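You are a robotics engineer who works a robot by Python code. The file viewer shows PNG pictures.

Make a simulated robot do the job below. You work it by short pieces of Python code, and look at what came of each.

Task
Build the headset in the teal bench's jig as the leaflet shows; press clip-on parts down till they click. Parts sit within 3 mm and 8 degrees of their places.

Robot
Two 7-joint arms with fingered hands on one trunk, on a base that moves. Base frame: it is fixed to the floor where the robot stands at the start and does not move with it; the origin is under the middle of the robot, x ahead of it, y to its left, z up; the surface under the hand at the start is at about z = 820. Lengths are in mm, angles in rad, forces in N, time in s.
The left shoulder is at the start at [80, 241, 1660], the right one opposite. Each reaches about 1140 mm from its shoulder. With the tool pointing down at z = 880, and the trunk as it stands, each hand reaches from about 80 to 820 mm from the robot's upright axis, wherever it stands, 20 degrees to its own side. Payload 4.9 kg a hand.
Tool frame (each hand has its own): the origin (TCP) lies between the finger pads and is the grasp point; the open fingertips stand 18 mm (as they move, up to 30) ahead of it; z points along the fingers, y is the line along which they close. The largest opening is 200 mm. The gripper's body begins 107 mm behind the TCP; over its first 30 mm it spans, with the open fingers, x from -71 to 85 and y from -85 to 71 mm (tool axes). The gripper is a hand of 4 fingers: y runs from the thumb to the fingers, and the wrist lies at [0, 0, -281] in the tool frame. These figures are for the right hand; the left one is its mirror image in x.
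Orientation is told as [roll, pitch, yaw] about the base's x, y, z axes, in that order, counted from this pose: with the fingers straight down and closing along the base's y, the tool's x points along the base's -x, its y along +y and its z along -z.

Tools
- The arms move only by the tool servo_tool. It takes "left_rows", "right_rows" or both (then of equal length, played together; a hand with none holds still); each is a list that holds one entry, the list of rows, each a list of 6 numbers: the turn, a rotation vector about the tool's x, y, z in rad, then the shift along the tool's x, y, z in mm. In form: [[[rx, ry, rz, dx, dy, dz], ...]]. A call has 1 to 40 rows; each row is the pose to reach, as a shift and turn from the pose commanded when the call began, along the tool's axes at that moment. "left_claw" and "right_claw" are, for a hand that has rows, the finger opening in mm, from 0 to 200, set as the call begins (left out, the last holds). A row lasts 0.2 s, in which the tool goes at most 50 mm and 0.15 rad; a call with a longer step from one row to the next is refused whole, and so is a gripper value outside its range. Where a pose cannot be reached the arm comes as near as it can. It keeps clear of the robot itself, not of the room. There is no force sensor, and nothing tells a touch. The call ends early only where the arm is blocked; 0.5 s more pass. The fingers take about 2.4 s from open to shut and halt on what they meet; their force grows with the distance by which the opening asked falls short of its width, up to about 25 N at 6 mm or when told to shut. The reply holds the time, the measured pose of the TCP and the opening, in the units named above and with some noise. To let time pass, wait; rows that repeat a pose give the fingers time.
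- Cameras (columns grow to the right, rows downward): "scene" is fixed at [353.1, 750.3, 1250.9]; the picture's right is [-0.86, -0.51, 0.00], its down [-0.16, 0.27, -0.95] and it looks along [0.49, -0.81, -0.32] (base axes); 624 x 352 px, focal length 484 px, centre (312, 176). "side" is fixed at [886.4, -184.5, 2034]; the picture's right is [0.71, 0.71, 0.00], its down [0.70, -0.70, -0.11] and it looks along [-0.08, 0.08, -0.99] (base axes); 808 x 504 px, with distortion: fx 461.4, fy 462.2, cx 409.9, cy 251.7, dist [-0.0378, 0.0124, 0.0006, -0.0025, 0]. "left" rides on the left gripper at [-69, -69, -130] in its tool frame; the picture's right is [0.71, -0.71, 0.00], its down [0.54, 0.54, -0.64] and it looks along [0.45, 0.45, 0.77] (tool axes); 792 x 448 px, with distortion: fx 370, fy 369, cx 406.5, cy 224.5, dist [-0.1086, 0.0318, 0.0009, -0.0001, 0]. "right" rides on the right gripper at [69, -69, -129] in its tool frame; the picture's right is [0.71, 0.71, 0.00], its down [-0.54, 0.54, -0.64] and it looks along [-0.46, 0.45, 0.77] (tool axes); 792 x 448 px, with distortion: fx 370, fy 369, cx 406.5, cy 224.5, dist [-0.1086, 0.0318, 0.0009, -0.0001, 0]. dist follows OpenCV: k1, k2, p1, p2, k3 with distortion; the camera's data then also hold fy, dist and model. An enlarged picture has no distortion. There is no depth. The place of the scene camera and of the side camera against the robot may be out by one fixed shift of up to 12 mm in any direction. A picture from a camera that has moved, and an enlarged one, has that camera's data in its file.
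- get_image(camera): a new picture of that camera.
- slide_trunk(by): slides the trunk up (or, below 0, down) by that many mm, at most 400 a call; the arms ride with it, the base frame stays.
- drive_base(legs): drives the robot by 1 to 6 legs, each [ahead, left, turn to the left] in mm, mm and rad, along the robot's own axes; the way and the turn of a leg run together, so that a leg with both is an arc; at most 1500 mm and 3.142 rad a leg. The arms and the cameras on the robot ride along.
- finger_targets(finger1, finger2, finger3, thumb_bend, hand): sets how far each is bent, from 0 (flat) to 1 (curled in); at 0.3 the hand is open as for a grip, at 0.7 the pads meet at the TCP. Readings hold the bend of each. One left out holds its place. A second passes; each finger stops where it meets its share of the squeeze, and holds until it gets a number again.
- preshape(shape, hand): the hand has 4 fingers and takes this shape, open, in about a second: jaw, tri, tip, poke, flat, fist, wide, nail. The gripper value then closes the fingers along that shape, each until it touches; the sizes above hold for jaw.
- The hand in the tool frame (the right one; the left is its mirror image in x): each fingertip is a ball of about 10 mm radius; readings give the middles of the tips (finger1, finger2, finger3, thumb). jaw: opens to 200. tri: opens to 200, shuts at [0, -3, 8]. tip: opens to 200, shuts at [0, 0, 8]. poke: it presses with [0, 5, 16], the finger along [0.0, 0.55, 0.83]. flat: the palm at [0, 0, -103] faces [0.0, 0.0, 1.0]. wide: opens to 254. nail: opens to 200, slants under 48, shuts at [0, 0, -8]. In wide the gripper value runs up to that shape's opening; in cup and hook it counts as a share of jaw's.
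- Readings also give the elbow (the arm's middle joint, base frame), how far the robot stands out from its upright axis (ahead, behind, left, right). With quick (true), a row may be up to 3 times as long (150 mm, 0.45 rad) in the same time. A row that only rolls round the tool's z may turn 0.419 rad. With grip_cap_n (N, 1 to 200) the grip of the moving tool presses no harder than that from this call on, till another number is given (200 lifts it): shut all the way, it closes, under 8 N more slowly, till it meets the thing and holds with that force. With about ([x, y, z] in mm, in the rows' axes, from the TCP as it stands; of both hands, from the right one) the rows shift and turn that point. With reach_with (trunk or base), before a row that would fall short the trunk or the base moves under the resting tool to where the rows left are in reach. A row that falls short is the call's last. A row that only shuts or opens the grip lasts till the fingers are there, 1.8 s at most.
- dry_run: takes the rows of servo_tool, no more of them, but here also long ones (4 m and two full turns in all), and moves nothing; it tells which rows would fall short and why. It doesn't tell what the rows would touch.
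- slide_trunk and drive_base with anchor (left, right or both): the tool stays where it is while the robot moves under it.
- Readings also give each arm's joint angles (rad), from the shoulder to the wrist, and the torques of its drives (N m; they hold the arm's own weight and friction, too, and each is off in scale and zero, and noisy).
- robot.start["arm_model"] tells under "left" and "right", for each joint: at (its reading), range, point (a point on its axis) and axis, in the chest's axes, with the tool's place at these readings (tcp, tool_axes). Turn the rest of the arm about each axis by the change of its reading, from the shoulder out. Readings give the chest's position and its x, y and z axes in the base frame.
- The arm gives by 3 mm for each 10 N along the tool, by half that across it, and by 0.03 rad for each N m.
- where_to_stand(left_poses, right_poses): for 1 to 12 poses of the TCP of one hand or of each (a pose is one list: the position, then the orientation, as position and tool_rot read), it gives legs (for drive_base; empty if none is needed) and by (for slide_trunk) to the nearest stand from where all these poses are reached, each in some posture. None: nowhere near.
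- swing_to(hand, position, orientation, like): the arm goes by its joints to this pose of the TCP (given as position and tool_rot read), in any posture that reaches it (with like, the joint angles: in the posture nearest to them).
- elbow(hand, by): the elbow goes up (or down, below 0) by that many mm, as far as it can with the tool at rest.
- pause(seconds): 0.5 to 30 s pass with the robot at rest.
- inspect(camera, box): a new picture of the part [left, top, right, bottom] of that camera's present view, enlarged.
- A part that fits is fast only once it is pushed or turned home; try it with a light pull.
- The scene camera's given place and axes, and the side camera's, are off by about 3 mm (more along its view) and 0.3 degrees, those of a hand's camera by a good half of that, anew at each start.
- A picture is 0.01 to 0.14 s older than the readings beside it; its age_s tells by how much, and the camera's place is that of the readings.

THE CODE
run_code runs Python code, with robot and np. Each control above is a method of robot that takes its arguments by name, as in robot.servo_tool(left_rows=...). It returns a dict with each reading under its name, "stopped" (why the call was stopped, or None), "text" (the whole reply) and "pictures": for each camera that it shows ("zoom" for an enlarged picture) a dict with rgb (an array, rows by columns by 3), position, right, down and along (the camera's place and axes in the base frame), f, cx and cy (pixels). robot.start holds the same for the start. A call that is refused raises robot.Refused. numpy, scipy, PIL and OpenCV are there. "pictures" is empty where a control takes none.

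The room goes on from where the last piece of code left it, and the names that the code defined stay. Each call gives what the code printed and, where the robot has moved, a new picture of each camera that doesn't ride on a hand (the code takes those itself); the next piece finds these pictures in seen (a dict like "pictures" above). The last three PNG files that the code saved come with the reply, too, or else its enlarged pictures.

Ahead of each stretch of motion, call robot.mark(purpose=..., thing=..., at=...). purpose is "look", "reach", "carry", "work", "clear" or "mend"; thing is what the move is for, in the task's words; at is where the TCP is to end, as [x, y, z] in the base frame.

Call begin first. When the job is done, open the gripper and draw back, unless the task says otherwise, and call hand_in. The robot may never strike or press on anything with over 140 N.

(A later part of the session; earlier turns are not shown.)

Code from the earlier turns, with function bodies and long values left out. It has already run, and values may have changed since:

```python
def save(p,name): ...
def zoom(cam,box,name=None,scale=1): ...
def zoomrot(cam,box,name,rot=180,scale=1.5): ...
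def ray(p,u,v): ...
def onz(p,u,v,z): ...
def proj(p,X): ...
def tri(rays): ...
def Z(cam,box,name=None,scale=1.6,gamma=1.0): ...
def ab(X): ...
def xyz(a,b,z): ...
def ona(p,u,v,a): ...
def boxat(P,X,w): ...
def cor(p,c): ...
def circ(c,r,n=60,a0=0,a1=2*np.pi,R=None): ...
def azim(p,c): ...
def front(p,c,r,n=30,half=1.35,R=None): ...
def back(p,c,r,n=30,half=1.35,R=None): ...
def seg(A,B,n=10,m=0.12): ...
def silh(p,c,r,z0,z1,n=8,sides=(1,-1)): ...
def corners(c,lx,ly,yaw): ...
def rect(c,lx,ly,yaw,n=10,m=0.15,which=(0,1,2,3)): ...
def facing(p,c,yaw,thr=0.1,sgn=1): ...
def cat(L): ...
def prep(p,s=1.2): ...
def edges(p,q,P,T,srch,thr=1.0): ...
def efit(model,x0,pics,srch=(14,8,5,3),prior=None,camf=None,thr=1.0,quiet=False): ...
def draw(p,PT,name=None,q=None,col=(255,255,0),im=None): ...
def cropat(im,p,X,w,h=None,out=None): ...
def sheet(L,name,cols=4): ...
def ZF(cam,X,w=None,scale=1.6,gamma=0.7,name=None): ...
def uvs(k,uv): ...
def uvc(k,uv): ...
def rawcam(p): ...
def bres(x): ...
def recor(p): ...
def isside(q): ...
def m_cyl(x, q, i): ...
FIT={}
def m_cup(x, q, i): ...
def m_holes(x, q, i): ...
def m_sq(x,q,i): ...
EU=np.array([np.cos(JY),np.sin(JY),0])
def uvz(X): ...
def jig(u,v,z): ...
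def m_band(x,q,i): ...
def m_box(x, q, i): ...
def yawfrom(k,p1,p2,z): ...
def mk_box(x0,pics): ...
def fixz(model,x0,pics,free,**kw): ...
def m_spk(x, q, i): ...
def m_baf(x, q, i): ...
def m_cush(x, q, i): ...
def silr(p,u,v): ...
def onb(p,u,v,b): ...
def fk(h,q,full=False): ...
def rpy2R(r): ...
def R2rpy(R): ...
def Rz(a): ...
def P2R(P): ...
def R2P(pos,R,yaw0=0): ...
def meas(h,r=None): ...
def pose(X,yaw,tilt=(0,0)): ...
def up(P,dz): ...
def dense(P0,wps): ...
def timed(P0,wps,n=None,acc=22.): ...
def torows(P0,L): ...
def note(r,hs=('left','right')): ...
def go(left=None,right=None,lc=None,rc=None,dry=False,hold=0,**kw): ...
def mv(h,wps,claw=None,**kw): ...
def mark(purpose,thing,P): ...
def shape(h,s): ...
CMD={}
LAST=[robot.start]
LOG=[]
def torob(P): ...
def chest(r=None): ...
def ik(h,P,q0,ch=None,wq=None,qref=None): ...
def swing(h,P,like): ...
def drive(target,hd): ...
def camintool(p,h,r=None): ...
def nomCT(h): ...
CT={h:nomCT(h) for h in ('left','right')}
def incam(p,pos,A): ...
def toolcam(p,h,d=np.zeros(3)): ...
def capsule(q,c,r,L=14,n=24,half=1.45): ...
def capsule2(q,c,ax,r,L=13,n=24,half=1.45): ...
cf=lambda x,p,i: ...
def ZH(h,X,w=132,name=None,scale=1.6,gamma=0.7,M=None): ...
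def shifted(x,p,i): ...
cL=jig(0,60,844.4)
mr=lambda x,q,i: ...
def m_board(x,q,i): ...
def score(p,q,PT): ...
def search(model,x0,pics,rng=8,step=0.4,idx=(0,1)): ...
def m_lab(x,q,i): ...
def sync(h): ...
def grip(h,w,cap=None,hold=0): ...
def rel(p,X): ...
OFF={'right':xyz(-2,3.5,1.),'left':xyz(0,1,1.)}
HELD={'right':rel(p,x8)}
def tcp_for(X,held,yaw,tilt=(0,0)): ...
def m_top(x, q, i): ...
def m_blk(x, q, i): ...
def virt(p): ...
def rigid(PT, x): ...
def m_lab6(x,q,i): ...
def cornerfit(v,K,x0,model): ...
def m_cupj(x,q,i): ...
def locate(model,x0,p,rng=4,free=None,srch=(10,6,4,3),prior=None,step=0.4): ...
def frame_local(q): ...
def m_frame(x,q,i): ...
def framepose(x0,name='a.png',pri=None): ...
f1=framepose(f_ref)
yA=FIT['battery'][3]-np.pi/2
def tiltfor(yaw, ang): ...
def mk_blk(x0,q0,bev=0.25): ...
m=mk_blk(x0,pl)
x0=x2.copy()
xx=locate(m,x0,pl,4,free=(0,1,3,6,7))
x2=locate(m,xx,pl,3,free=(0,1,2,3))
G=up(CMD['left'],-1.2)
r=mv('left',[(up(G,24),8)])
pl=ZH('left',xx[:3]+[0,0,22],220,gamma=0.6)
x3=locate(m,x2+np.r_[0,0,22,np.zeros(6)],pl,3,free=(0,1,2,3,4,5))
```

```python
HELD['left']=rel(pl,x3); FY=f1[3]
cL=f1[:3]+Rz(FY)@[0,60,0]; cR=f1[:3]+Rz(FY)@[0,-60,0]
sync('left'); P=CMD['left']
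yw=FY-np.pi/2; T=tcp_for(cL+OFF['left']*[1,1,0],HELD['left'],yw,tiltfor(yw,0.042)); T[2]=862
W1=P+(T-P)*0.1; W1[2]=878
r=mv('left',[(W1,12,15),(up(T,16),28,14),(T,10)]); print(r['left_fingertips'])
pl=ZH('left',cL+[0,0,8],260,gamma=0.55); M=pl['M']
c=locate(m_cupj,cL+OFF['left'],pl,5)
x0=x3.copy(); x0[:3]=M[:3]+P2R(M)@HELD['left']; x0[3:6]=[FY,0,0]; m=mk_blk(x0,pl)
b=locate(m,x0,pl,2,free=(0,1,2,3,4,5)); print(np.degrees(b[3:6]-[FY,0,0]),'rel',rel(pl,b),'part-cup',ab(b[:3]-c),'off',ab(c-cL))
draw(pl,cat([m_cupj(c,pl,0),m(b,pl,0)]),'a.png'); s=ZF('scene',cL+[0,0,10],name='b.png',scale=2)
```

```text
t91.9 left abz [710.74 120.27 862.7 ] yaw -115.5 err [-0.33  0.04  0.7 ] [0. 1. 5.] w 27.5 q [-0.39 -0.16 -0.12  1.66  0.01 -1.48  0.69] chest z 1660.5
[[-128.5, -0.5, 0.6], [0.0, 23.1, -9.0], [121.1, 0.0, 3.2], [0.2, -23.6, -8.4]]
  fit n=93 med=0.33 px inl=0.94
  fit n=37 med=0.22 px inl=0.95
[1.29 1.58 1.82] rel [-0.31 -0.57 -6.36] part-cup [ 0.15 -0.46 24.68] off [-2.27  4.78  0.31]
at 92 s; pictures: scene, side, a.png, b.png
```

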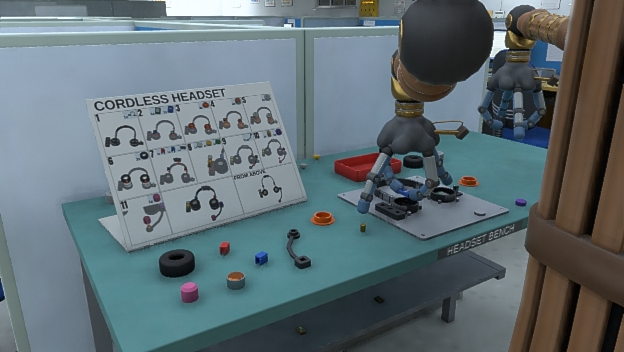

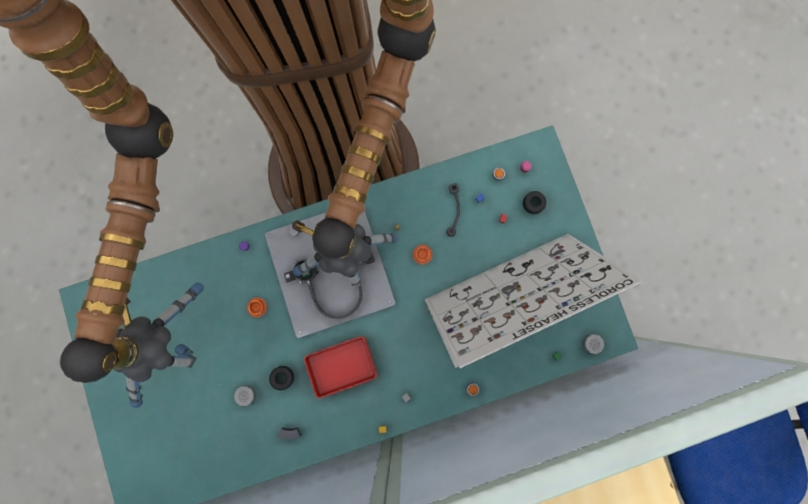

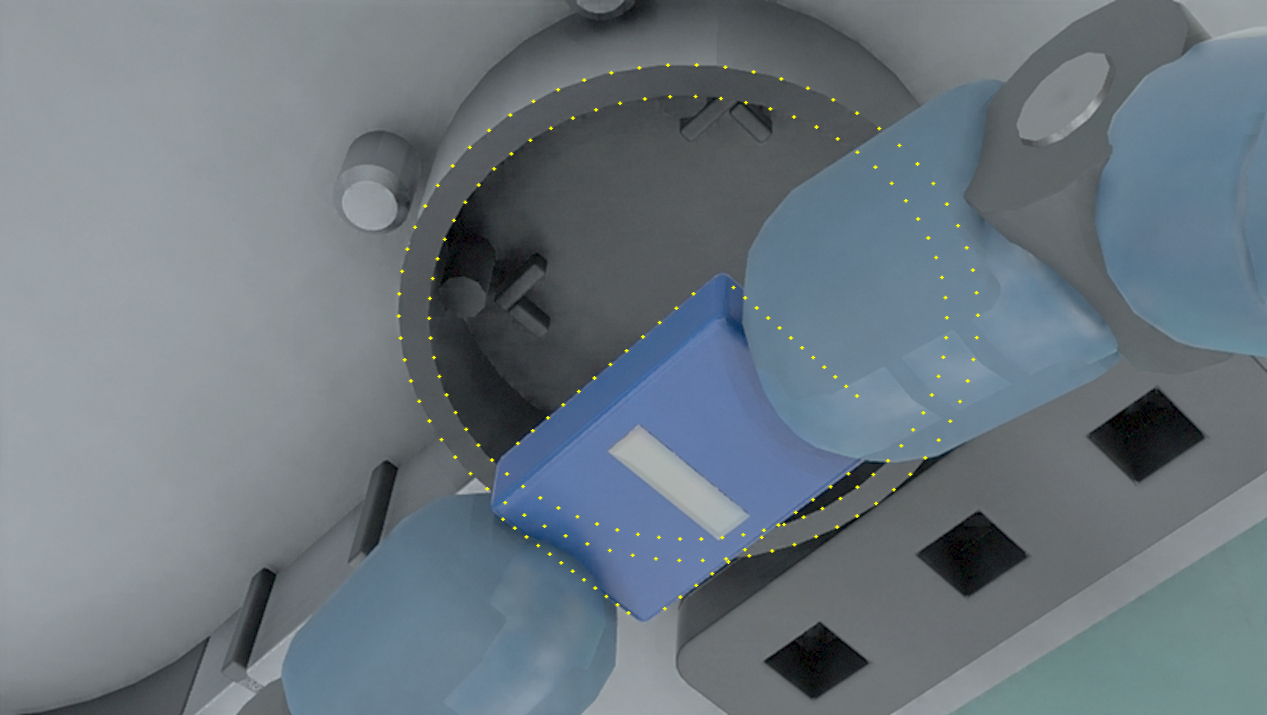

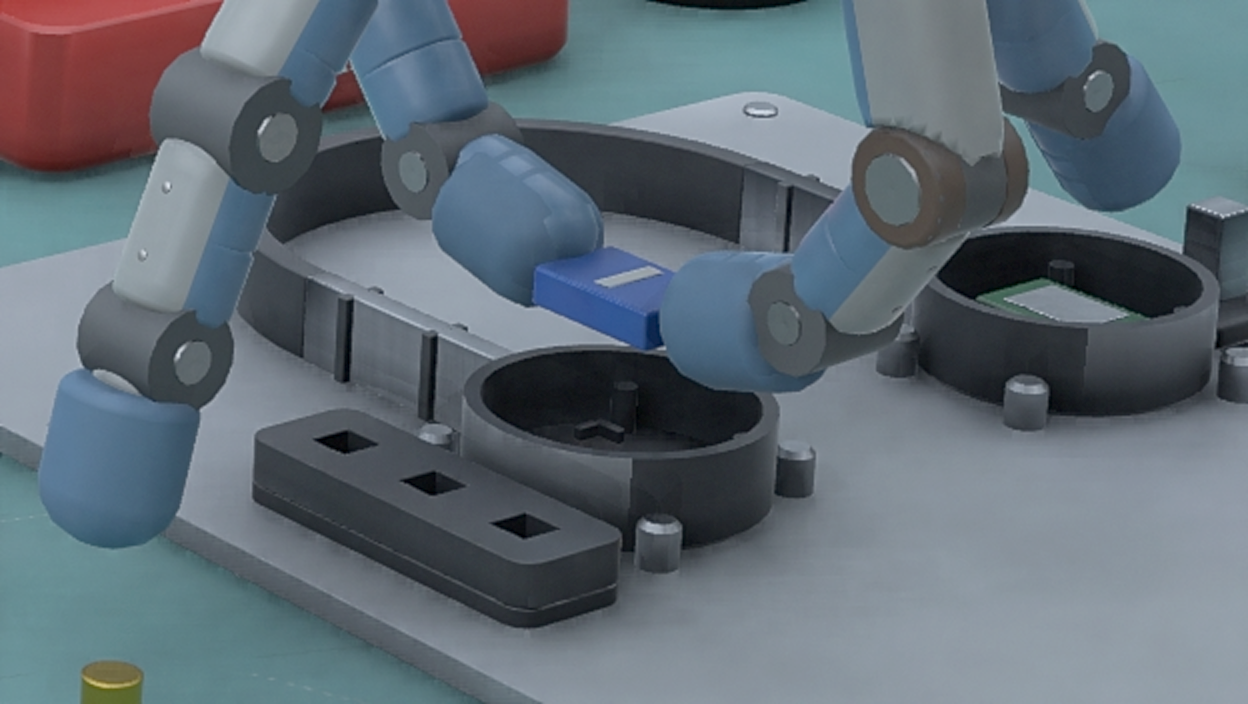

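```python
def shiftcam(p,d): 
    prep(p); q=dict(p); q['position']=p['position']+d; return q
def mk_bat(x0,pics):
    ms=[mk_blk(x0,p) for p in pics]
    return lambda x,q,i: cat([ms[i](x,q,i),rigid(rect([0,0,x[11]],x[9],x[10],0,10,0.15),x)])
def batfit(pl,s,c,b):
    cs=locate(m_cupj,cL,s,2,free=(0,1),srch=(6,4,3)); s2=shiftcam(s,c-cs)
    x0=np.r_[b[:9],4,16,0.1] if len(b)==9 else b.copy(); mm=mk_bat(x0,[pl,s2])
    x=fixz(mm,x0,[pl,s2],(0,1,2,3,4,5,9,10),srch=(8,6,4,3)); print('part-cup',ab(x[:3]-c),np.degrees(x[3:6]-[FY,0,0]),x[9:],'rel',rel(pl,x))
    sheet([cropat(draw(p,cat([m_cupj(c,p,0),mm(x,p,i)])),p,c+[0,0,10],w,w*.8,700) for i,(p,w) in enumerate(((pl,700),(s2,400)))],'a.png',2); return x
b=batfit(pl,s,c,b)
```

```text
fit n=136 med=0.60 px inl=0.88
  fit n=152 med=0.50 px inl=0.81
part-cup [ 0.14 -0.01 24.24] [ 0.47 -0.22  1.04] [ 4.06 14.09  0.1 ] rel [ 0.16 -0.57 -5.93]
at 92 s; pictures: a.png
```

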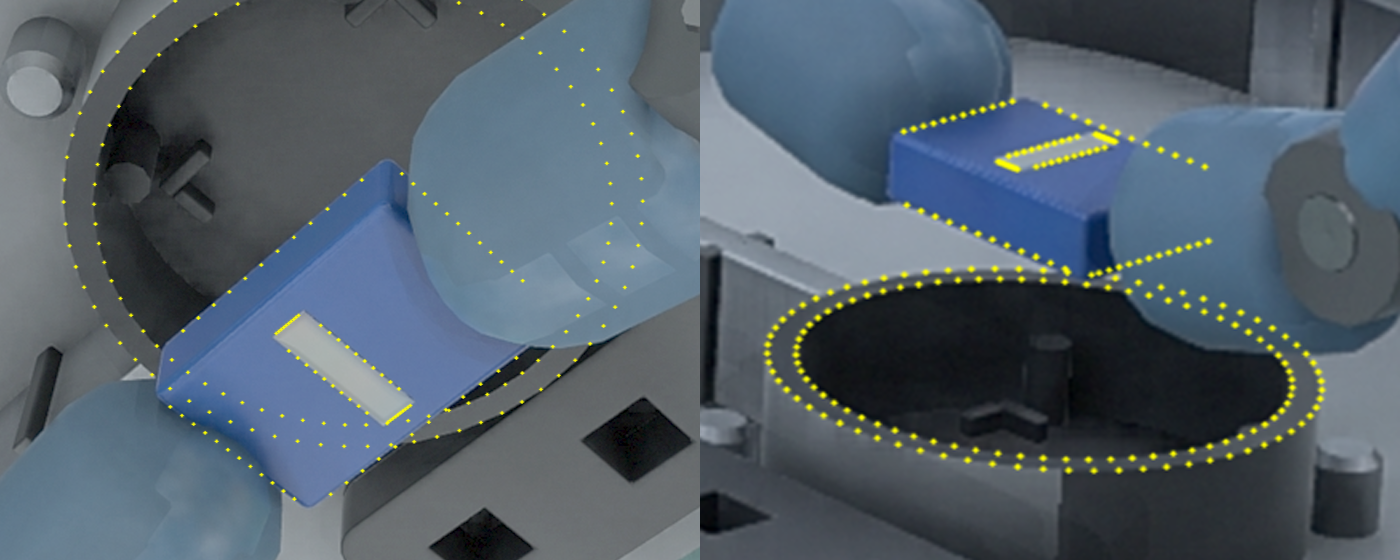

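```python
sync('left'); G=CMD['left'].copy(); G[:3]+=c+[0,0,10.0]-b[:3]; G[5]+=FY-b[3]
mark('carry','battery',G)
r=mv('left',[(G,5)]); print(r['left_fingertips'])
pl=ZH('left',cL+[0,0,4],260,gamma=0.55); M=pl['M']; s=ZF('scene',cL+[0,0,10],scale=2)
c0=c; c=locate(m_cupj,c,pl,3); b[:3]=M[:3]+P2R(M)@[0.16,-0.57,-5.93]; b[3]=FY
b=batfit(pl,s,c,b)
```

```text
t92.8 left abz [712.54 123.17 847.8 ] yaw -116.0 err [ 3.02  1.73 -0.66] [ 2.  2. -1.] w 27.5 q [-0.39 -0.15 -0.12  1.62  0.02 -1.44  0.67] chest z 1660.4
[[-128.5, -0.5, 0.6], [0.0, 23.1, -9.0], [121.1, 0.0, 3.2], [0.2, -23.6, -8.4]]
  fit n=102 med=0.44 px inl=0.91
  fit n=92 med=0.35 px inl=0.79
  fit n=146 med=0.50 px inl=0.86
part-cup [ 0.83  1.81 10.02] [0.99 0.27 2.09] [ 4.11 14.13  0.1 ] rel [ 0.15 -0.54 -5.92]
at 93 s; pictures: scene, side, a.png
```

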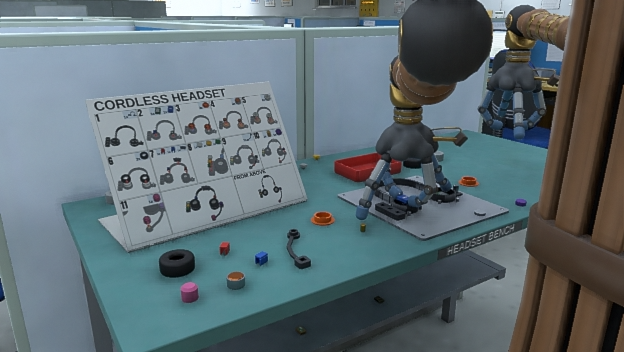

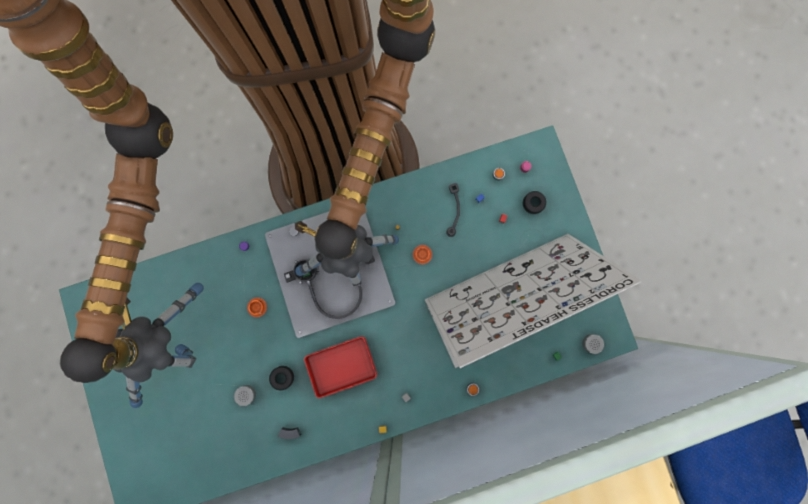

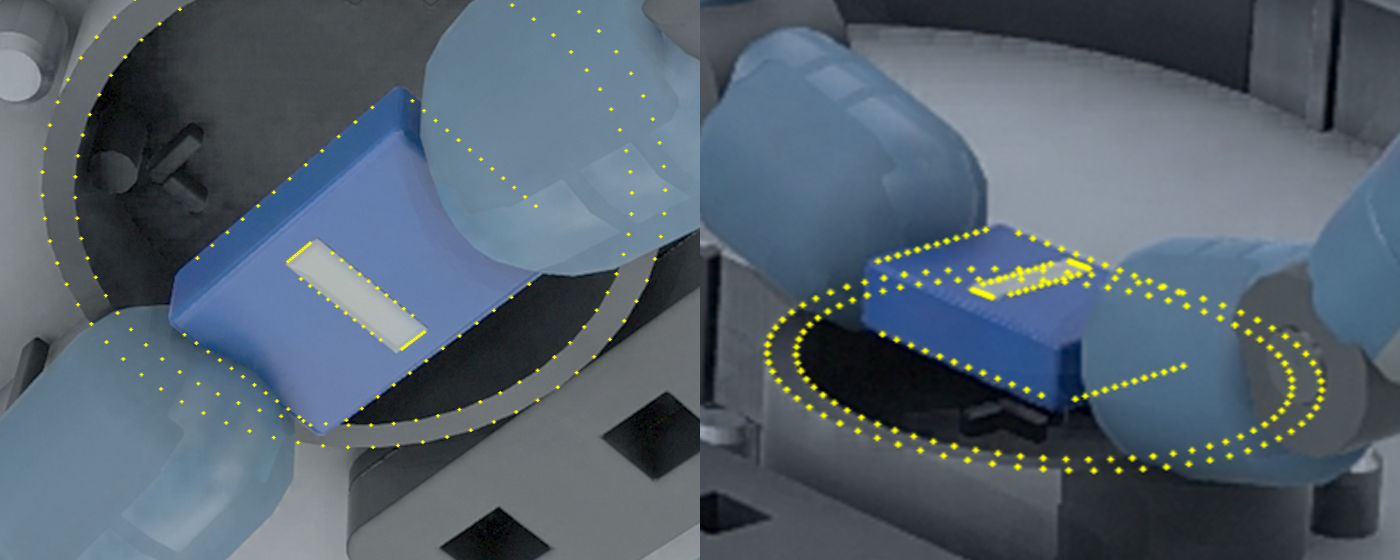

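```python
G=CMD['left'].copy(); G[:2]-=(b[:3]-c)[:2]; G[5]+=(FY-b[3])*0.6
r=mv('left',[(G,2)],hold=1)
pl=ZH('left',cL+[0,0,4],260,gamma=0.55); M=pl['M']; s=ZF('scene',cL+[0,0,10],scale=2)
c=locate(m_cupj,c,pl,3); b[:3]=M[:3]+P2R(M)@[0.16,-0.57,-5.93]; b[3]=FY
b=batfit(pl,s,c,b)
```

```text
t93.5 left abz [711.23 120.62 848.3 ] yaw -116.5 err [ 2.27  1.28 -0.16] [3. 2. 1.] w 27.5 q [-0.39 -0.15 -0.12  1.61  0.02 -1.44  0.67] chest z 1660.4
  fit n=105 med=0.49 px inl=0.94
  fit n=98 med=0.36 px inl=0.73
  fit n=147 med=0.52 px inl=0.83
part-cup [ 0.72 -0.52  8.69] [ 0.26 -0.    1.98] [ 4.09 14.15  0.1 ] rel [ 0.19 -0.53 -5.89]
at 94 s; pictures: scene, side, a.png
```

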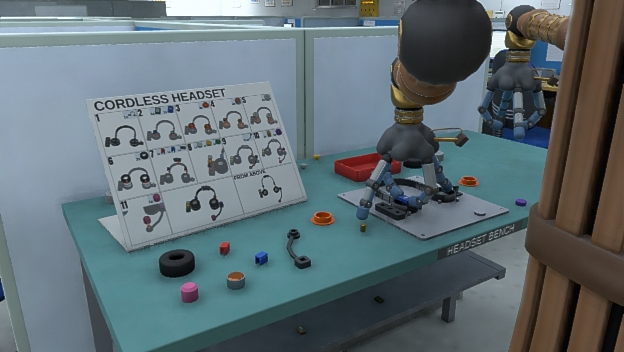

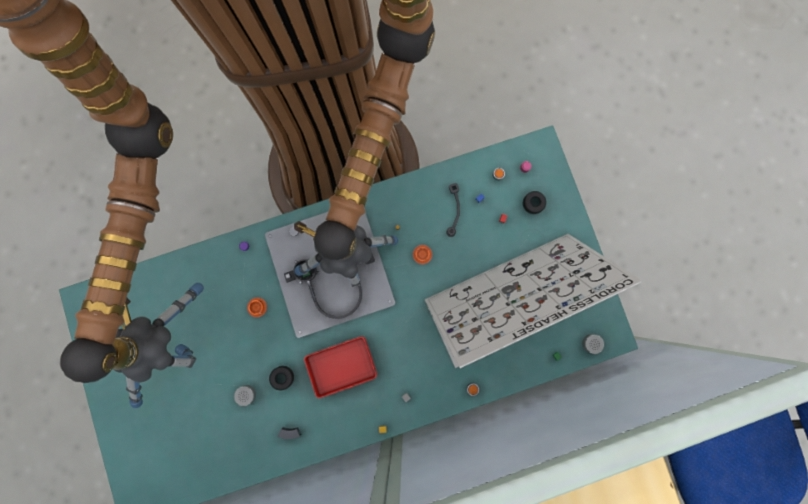

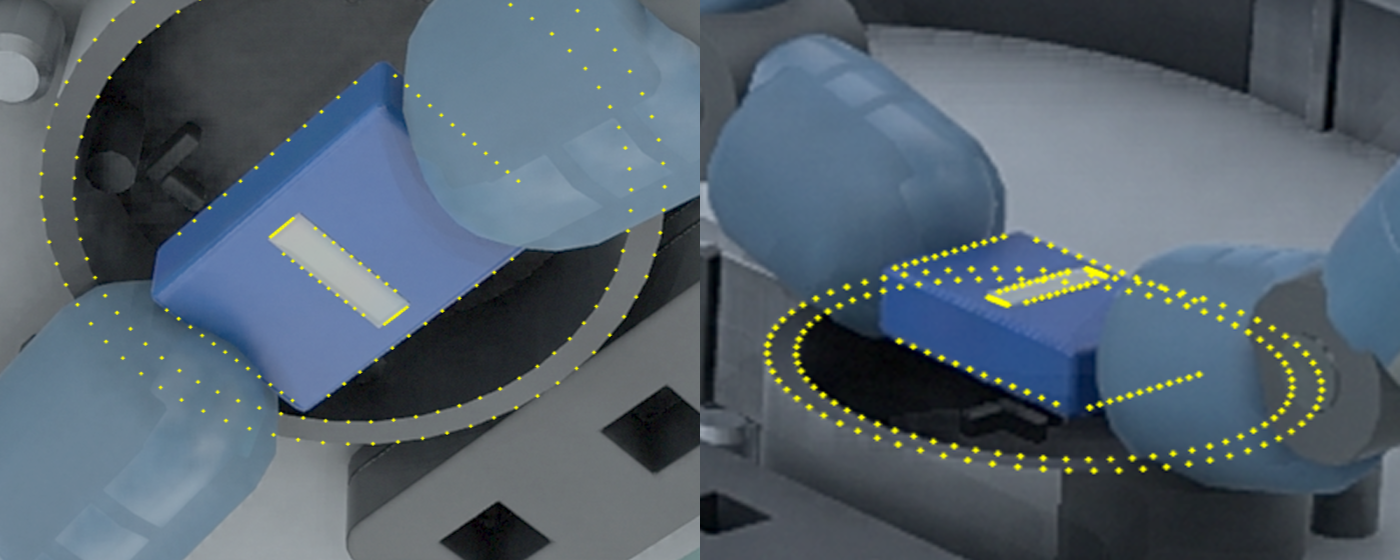

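```python
pl=ZH('left',cL+[0,0,4],260,gamma=0.55); M=pl['M']; s=ZF('scene',cL+[0,0,10],scale=2)
c=locate(m_cupj,c,pl,3); b[:3]=M[:3]+P2R(M)@[0.16,-0.57,-5.93]; b[3]=FY
b=batfit(pl,s,c,b)
for t,cm,r in LOG[-8:]:
    print(t,np.array(r['left_joint angles']).round(3).tolist(),r['chest position'],r['robot x, y, heading'])
```

```text
fit n=104 med=0.44 px inl=0.95
  fit n=98 med=0.40 px inl=0.80
  fit n=149 med=0.52 px inl=0.84
part-cup [ 0.74 -0.53  8.69] [0.43 0.08 2.23] [ 4.11 14.15  0.1 ] rel [ 0.19 -0.54 -5.89]
81.8 [-0.195, -0.515, 0.024, 1.977, 0.01, -1.463, 1.068] [338.7, 2.8, 1660.7] [339.7, 6.6, -0.621]
84.0 [-0.187, -0.522, 0.031, 1.894, 0.033, -1.335, 1.049] [338.8, 2.8, 1660.7] [339.7, 6.6, -0.621]
86.6 [-0.187, -0.503, 0.019, 1.815, 0.026, -1.276, 1.047] [338.8, 2.8, 1660.7] [339.7, 6.6, -0.621]
87.7 [-0.187, -0.501, 0.024, 1.812, 0.03, -1.276, 1.044] [338.7, 2.7, 1660.7] [339.7, 6.6, -0.621]
89.0 [-0.201, -0.517, 0.03, 1.876, 0.031, -1.323, 1.052] [338.7, 2.9, 1661.1] [339.7, 6.6, -0.621]
91.9 [-0.394, -0.157, -0.12, 1.662, 0.014, -1.477, 0.686] [338.5, 2.8, 1660.5] [339.7, 6.6, -0.621]
92.8 [-0.393, -0.152, -0.119, 1.621, 0.016, -1.443, 0.674] [338.5, 2.6, 1660.4] [339.7, 6.6, -0.621]
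93.5 [-0.394, -0.147, -0.12, 1.614, 0.016, -1.443, 0.67] [338.5, 2.4, 1660.4] [339.7, 6.6, -0.621]
at 94 s; pictures: a.png
```

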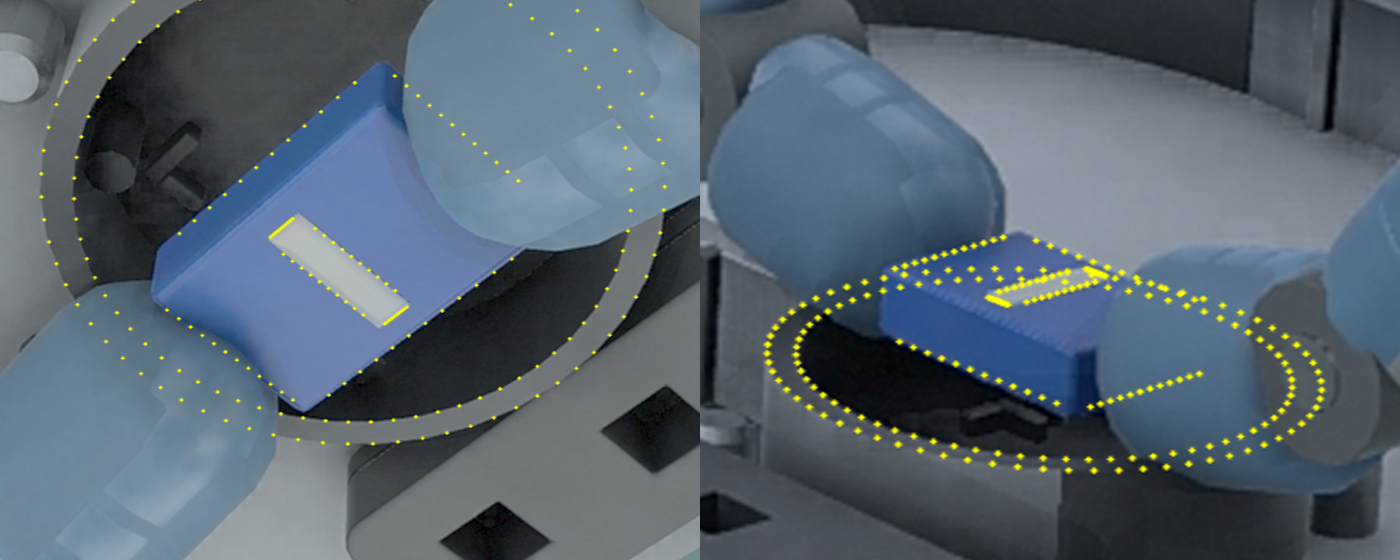

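```python
G=CMD['left'].copy(); G[:2]-=(b[:3]-c)[:2]*0.8; G[2]+=0.4
r=mv('left',[(G,2)])
pl=ZH('left',cL+[0,0,4],260,gamma=0.55); M=pl['M']; s=ZF('scene',cL+[0,0,10],scale=2)
c=locate(m_cupj,c,pl,3); b[:3]=M[:3]+P2R(M)@[0.16,-0.57,-5.93]; b[3]=FY
b=batfit(pl,s,c,b); print(r['left_joint angles'])
```

```text
t94.1 left abz [711.01 121.07 847.  ] yaw -116.5 err [ 2.61  1.14 -1.86] [2. 1. 1.] w 27.5 q [-0.39 -0.15 -0.12  1.62  0.02 -1.44  0.67] chest z 1660.4
  fit n=104 med=0.47 px inl=0.96
  fit n=103 med=0.41 px inl=0.84
  fit n=148 med=0.48 px inl=0.80
part-cup [ 0.72 -0.96  9.42] [0.55 0.25 2.32] [ 4.13 14.12  0.1 ] rel [ 0.09 -0.61 -6.06]
[-0.394, -0.147, -0.122, 1.616, 0.016, -1.443, 0.67]
at 94 s; pictures: scene, side, a.png
```

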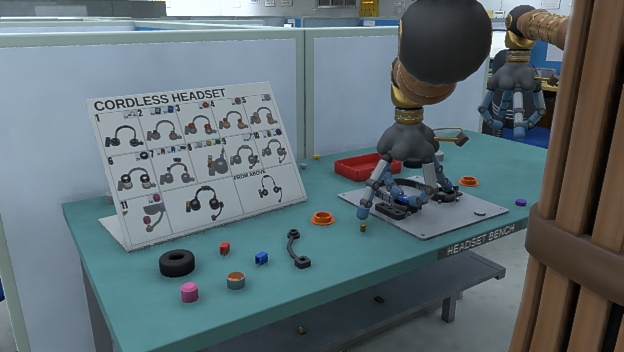

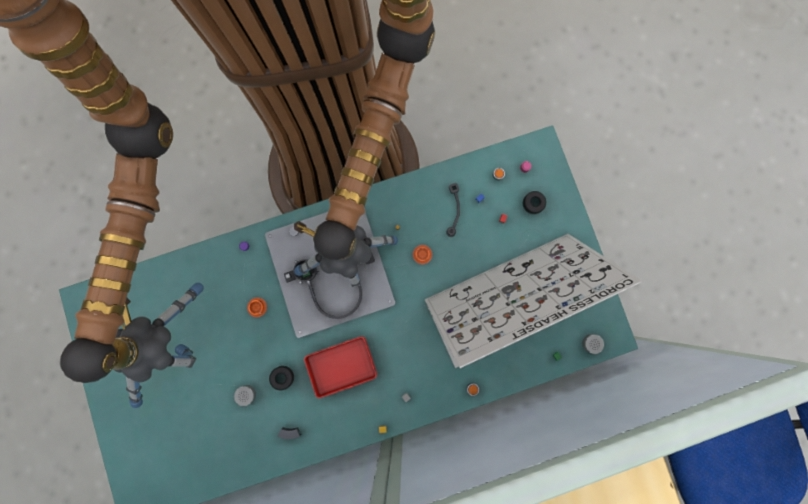

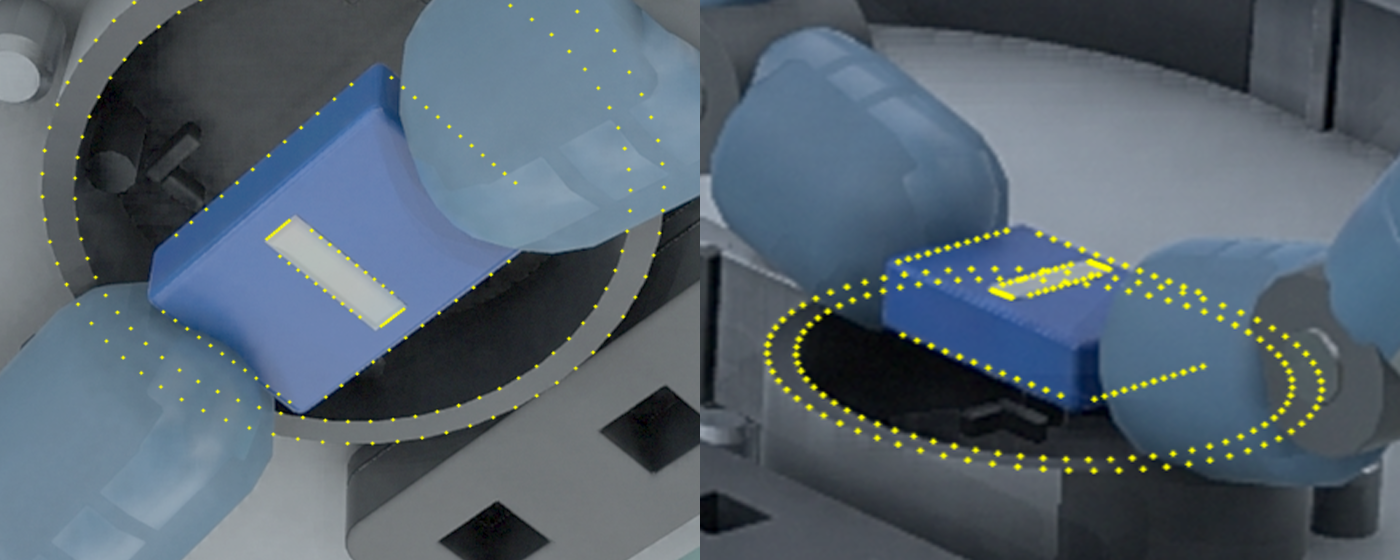

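```python
TRUE={h:CMD[h].copy() for h in CMD}; TL=[]
_go=go
def fkw(h,r=None):
    r=r or LAST[0]; c,CA=chest(r); T,A=fk(h,r[h+'_joint angles']); return R2P(CA@T+c,CA@A,CMD[h][5])
def go(left=None,right=None,**kw):
    B={h:CMD[h].copy() for h in CMD}; r=_go(left,right,**kw)
    if not kw.get('dry'):
        for h,w in (('left',left),('right',right)):
            if w is None: continue
            d=CMD[h]-B[h]; TRUE[h]+=d; F=fkw(h); TL.append((h,r['t'],d,F-TRUE[h],meas(h)-TRUE[h],np.array(r[h+'_joint angles'])))
            print('   fk-true',ab((F-TRUE[h])[:3]),' read-true',ab((meas(h)-TRUE[h])[:3]))
    return r
print(ab((fkw('left')-TRUE['left'])[:3]))
G=CMD['left'].copy(); G[:2]-=(b[:3]-c)[:2]
r=mv('left',[(G,2)])
pl=ZH('left',cL+[0,0,4],260,gamma=0.55); M=pl['M']; s=ZF('scene',cL+[0,0,10],scale=2)
c=locate(m_cupj,c,pl,3); b[:3]=M[:3]+P2R(M)@[0.16,-0.57,-5.93]; b[3]=FY
b=batfit(pl,s,c,b); print(r['left_joint angles'])
```

```text
[-2.42  1.85  0.89]
t94.6 left abz [710.29 120.05 848.8 ] yaw -116.5 err [ 1.73 -0.64 -0.06] [0. 3. 1.] w 27.5 q [-0.39 -0.15 -0.12  1.62  0.02 -1.45  0.67] chest z 1660.4
   fk-true [-2.14  2.2   1.77]  read-true [ 1.83  0.2  -0.06]
  fit n=98 med=0.44 px inl=0.96
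  fit n=96 med=0.34 px inl=0.78
  fit n=146 med=0.41 px inl=0.82
part-cup [ 0.21  0.42 10.38] [0.17 0.09 1.75] [ 4.08 14.12  0.1 ] rel [ 0.17 -0.54 -5.9 ]
[-0.394, -0.15, -0.12, 1.621, 0.016, -1.445, 0.668]
at 95 s; pictures: scene, side, a.png
```

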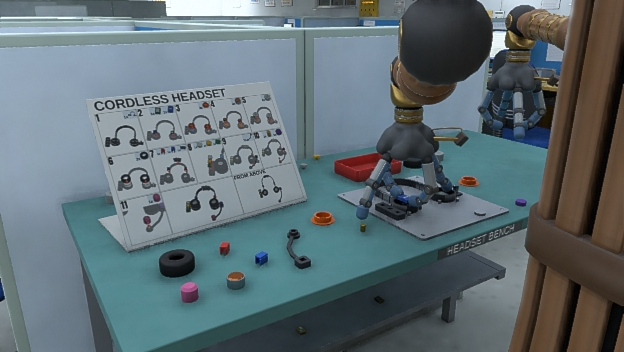

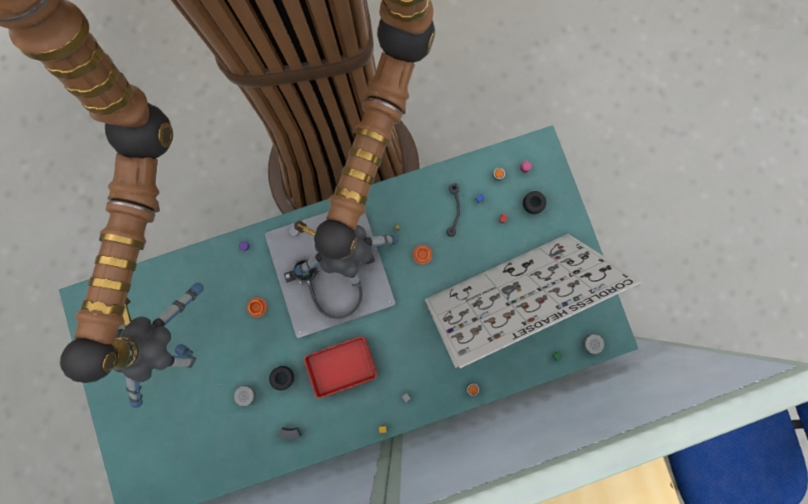

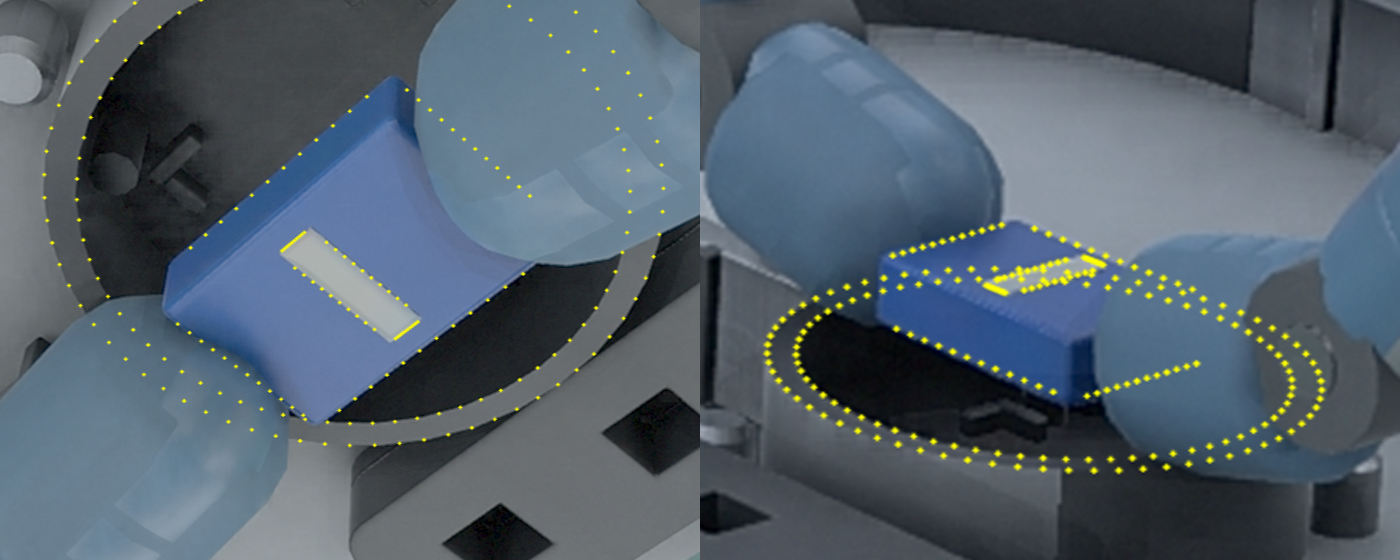

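```python
mark('clear','battery',CMD['left'])
r=grip('left',38)
pl=ZH('left',cL+[0,0,-4],240,gamma=0.55); c=locate(m_cupj,c,pl,3)
b0=b.copy(); b0[:6]=[*(c-[0,0,7.4]),FY,0,0]; mm=mk_bat(b0,[pl]); b2=locate(mm,b0,pl,3,free=(0,1,2,3,4,5)); print('part-cup',ab(b2[:3]-c),np.degrees(b2[3:6]-[FY,0,0]))
draw(pl,cat([m_cupj(c,pl,0),mm(b2,pl,0)]),'a.png')
```

```text
t96.1 left abz [710.24 120.14 848.6 ] yaw -116.6 err [ 1.73 -0.54 -0.26] [ 0.  1. -1.] w 37.7 q [-0.39 -0.15 -0.12  1.62  0.02 -1.45  0.67] chest z 1660.4
   fk-true [-2.14  2.2   1.77]  read-true [ 1.79  0.29 -0.26]
[[-144.0, -0.3, -11.8], [-0.4, 28.3, -8.5], [144.1, -0.4, -11.8], [-0.1, -28.5, -7.7]]
  fit n=116 med=0.43 px inl=0.93
  fit n=82 med=0.27 px inl=0.93
part-cup [ 0.11 -0.59 -6.27] [-1.07 -0.85  0.8 ]
at 96 s; pictures: scene, side, a.png
```

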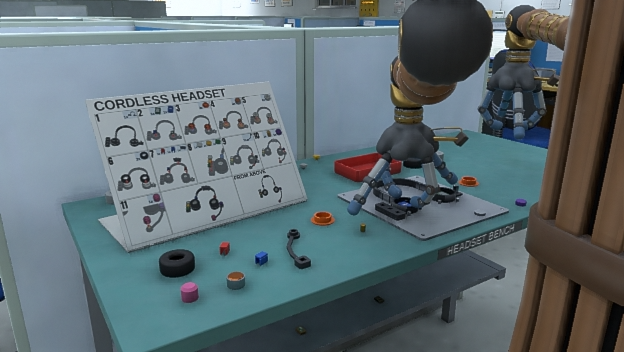

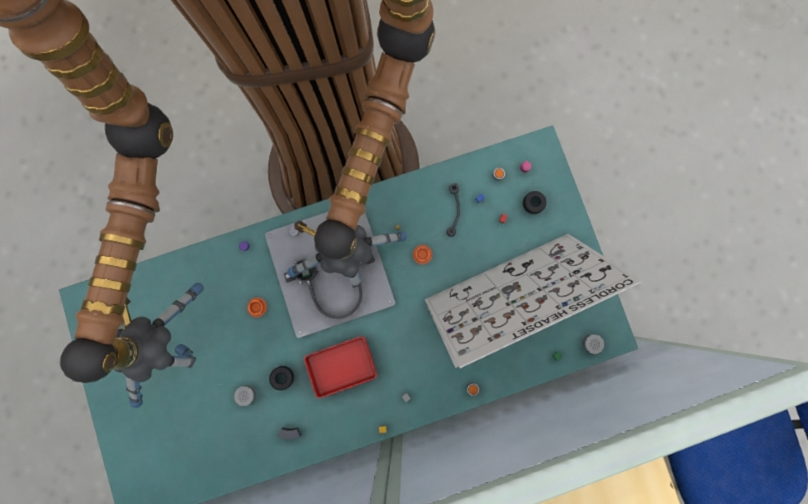

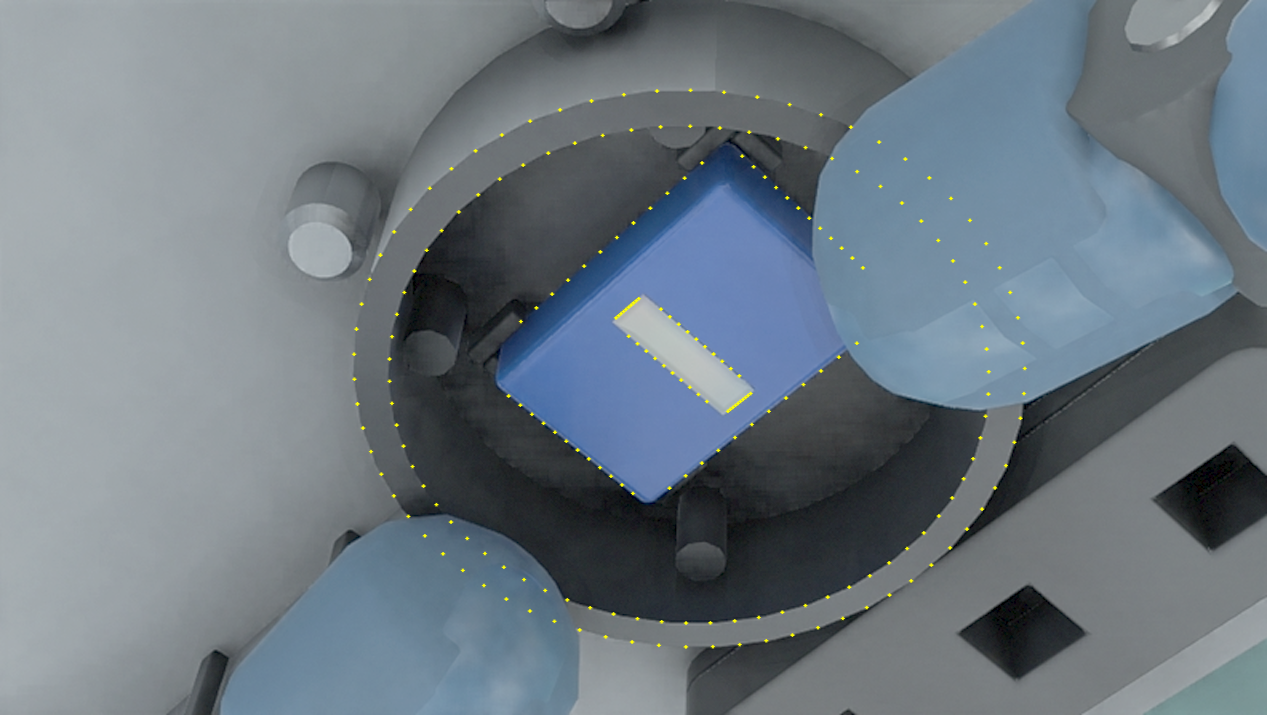

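```python
P=CMD['left']; G=pose(P[:3]+[0,0,42],P[5])
mark('work','battery',cL+[0,0,10])
r=mv('left',[(G,20)])
shape('left','jaw')
r=grip('left',8,200); 
pl=ZH('left',meas('left')[:3]-[0,0,15],300,'a.png',gamma=0.6); s=ZF('scene',cL+[0,0,35],scale=2,name='b.png')
```

```text
t97.2 left abz [709.54 121.79 891.9 ] yaw -116.5 err [1.83 1.26 1.04] [ 0. -4. -0.] w 38.0 q [-0.4  -0.15 -0.14  1.73 -0.02 -1.57  0.7 ] chest z 1660.4
   fk-true [-3.08  3.2   2.79]  read-true [1.08 1.95 1.04]
t98.1 left abz [709.49 121.66 892.2 ] yaw -116.5 err [1.73 1.16 1.34] [ 0. -4. -0.] w 192.7 q [-0.4  -0.15 -0.14  1.73 -0.02 -1.57  0.7 ] chest z 1660.4
[[-109.2, 0.1, 8.2], [-0.3, 106.4, 8.9], [111.1, -0.3, 7.3], [-0.1, -107.1, 8.4]] [0.3, 0.31, 0.29, 0.32]
t101.7 left abz [709.4  121.61 892.3 ] yaw -116.5 err [1.63 1.16 1.44] [ 0. -4. -0.] w 12.6 q [-0.4  -0.15 -0.14  1.73 -0.02 -1.57  0.7 ] chest z 1660.4
   fk-true [-2.99  3.25  2.79]  read-true [0.95 1.77 1.44]
[[-9.3, -1.4, 5.0], [0.3, 9.5, 5.9], [8.8, -0.8, 4.8], [-0.4, -11.7, 5.2]]
at 102 s; pictures: scene, side, a.png, b.png
```

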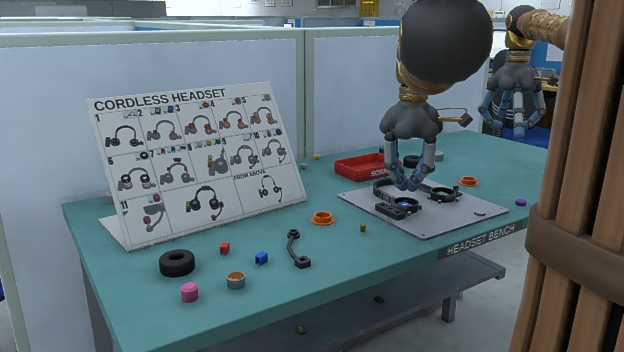

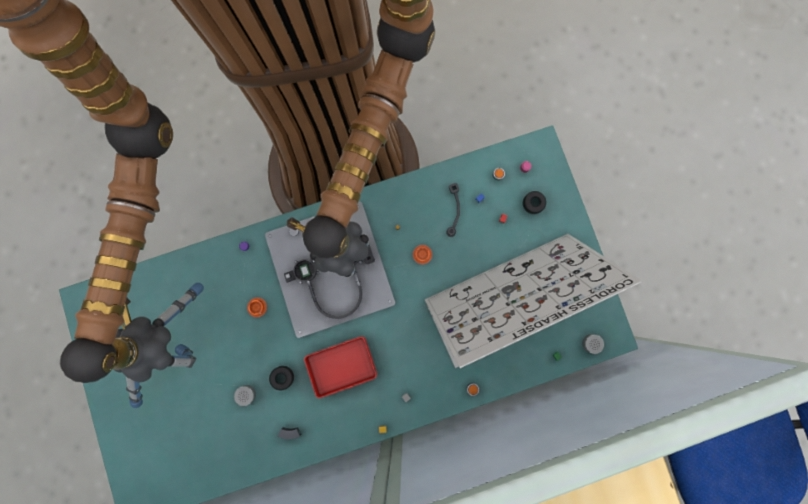

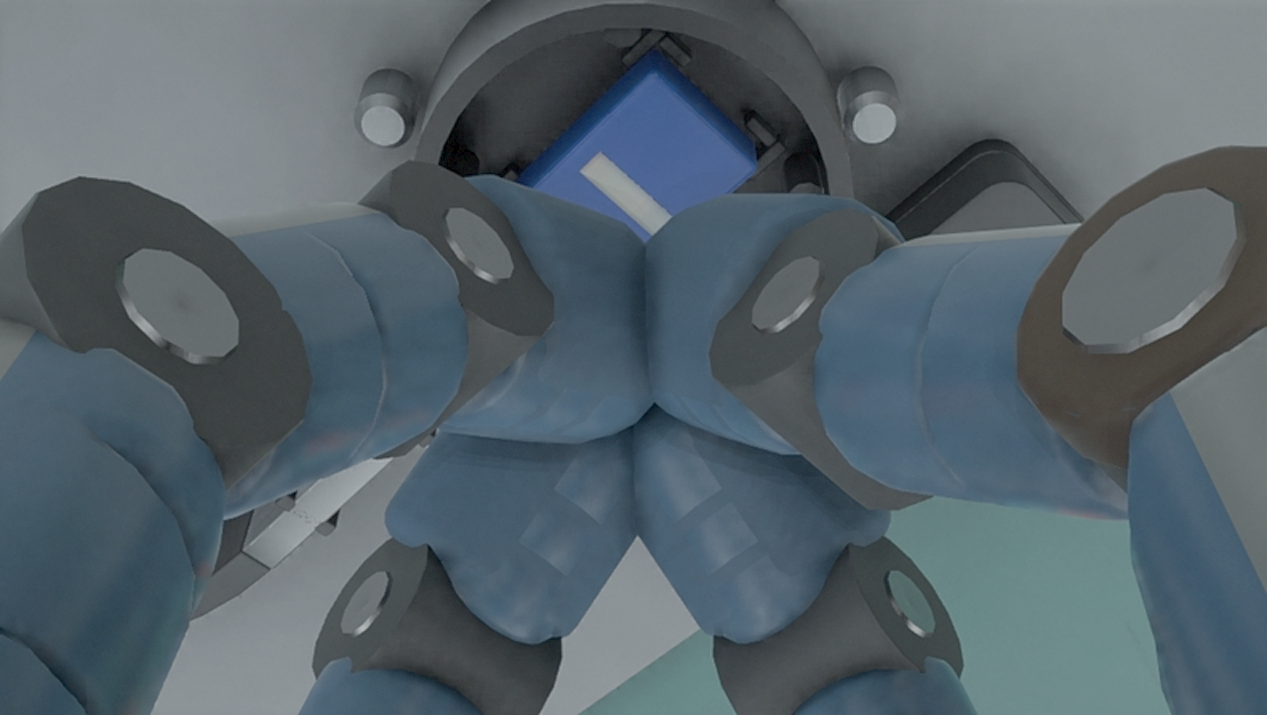

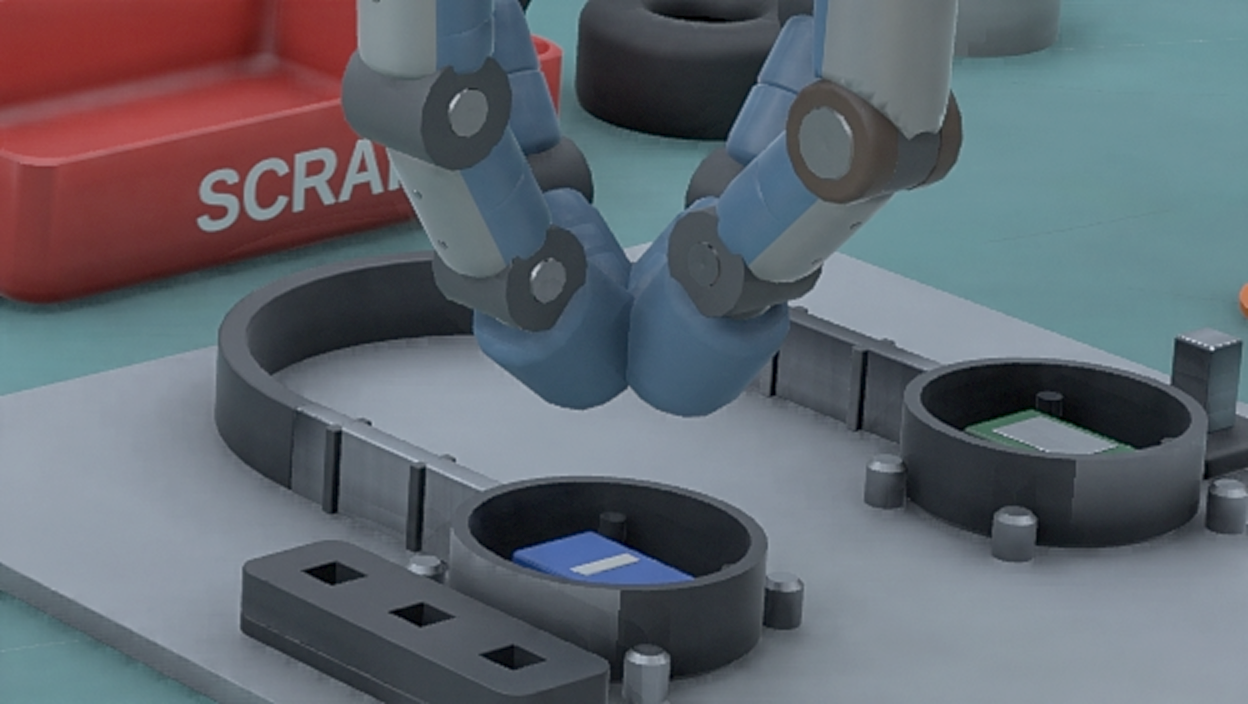

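```python
c2=locate(m_cupj,c,pl,4); print(ab(c2),ab(c))
c2=fixz(m_cupj,[*c2[:2],c[2]+1.0],[pl],(0,1),srch=(10,6,4))
sync('left'); G=CMD['left'].copy(); G[:3]=c2+EU*1.0+[0,0,6.5]
tq0=np.array(LAST[0]['left_joint torques'])
r=mv('left',[(up(G,14),14,5),(G,4)]); print(r['left_fingertips'],np.array(r['left_joint torques'])-tq0)
pl=ZH('left',cL+[0,0,0],260,gamma=0.55); c3=locate(m_cupj,c2,pl,3); print('tcp-cup',ab(pl['M'][:3]-c3))
draw(pl,m_cupj(c3,pl,0),'a.png'); s=ZF('scene',cL+[0,0,10],scale=2,name='b.png')
```

```text
fit n=84 med=0.38 px inl=0.83
[709.65 121.32 844.33] [709.54 119.93 844.28]
  fit n=90 med=0.54 px inl=0.79
t103.2 left abz [711.99 120.89 853.8 ] yaw -116.5 err [ 1.34 -0.9   2.02] [ 0. -4.  0.] w 12.1 q [-0.4  -0.13 -0.14  1.62 -0.02 -1.48  0.7 ] chest z 1661.9
   fk-true [-2.22  1.17  6.92]  read-true [2.54 1.56 3.45]
[[-9.3, -1.4, 5.0], [0.3, 9.5, 5.9], [8.8, -0.8, 4.8], [-0.4, -11.7, 5.2]] [-0.11 -1.74 -0.35 -4.29  0.3   0.67  0.01]
  fit n=53 med=1.10 px inl=0.68
tcp-cup [1.93 0.1  8.9 ]
at 103 s; pictures: scene, side, a.png, b.png
```

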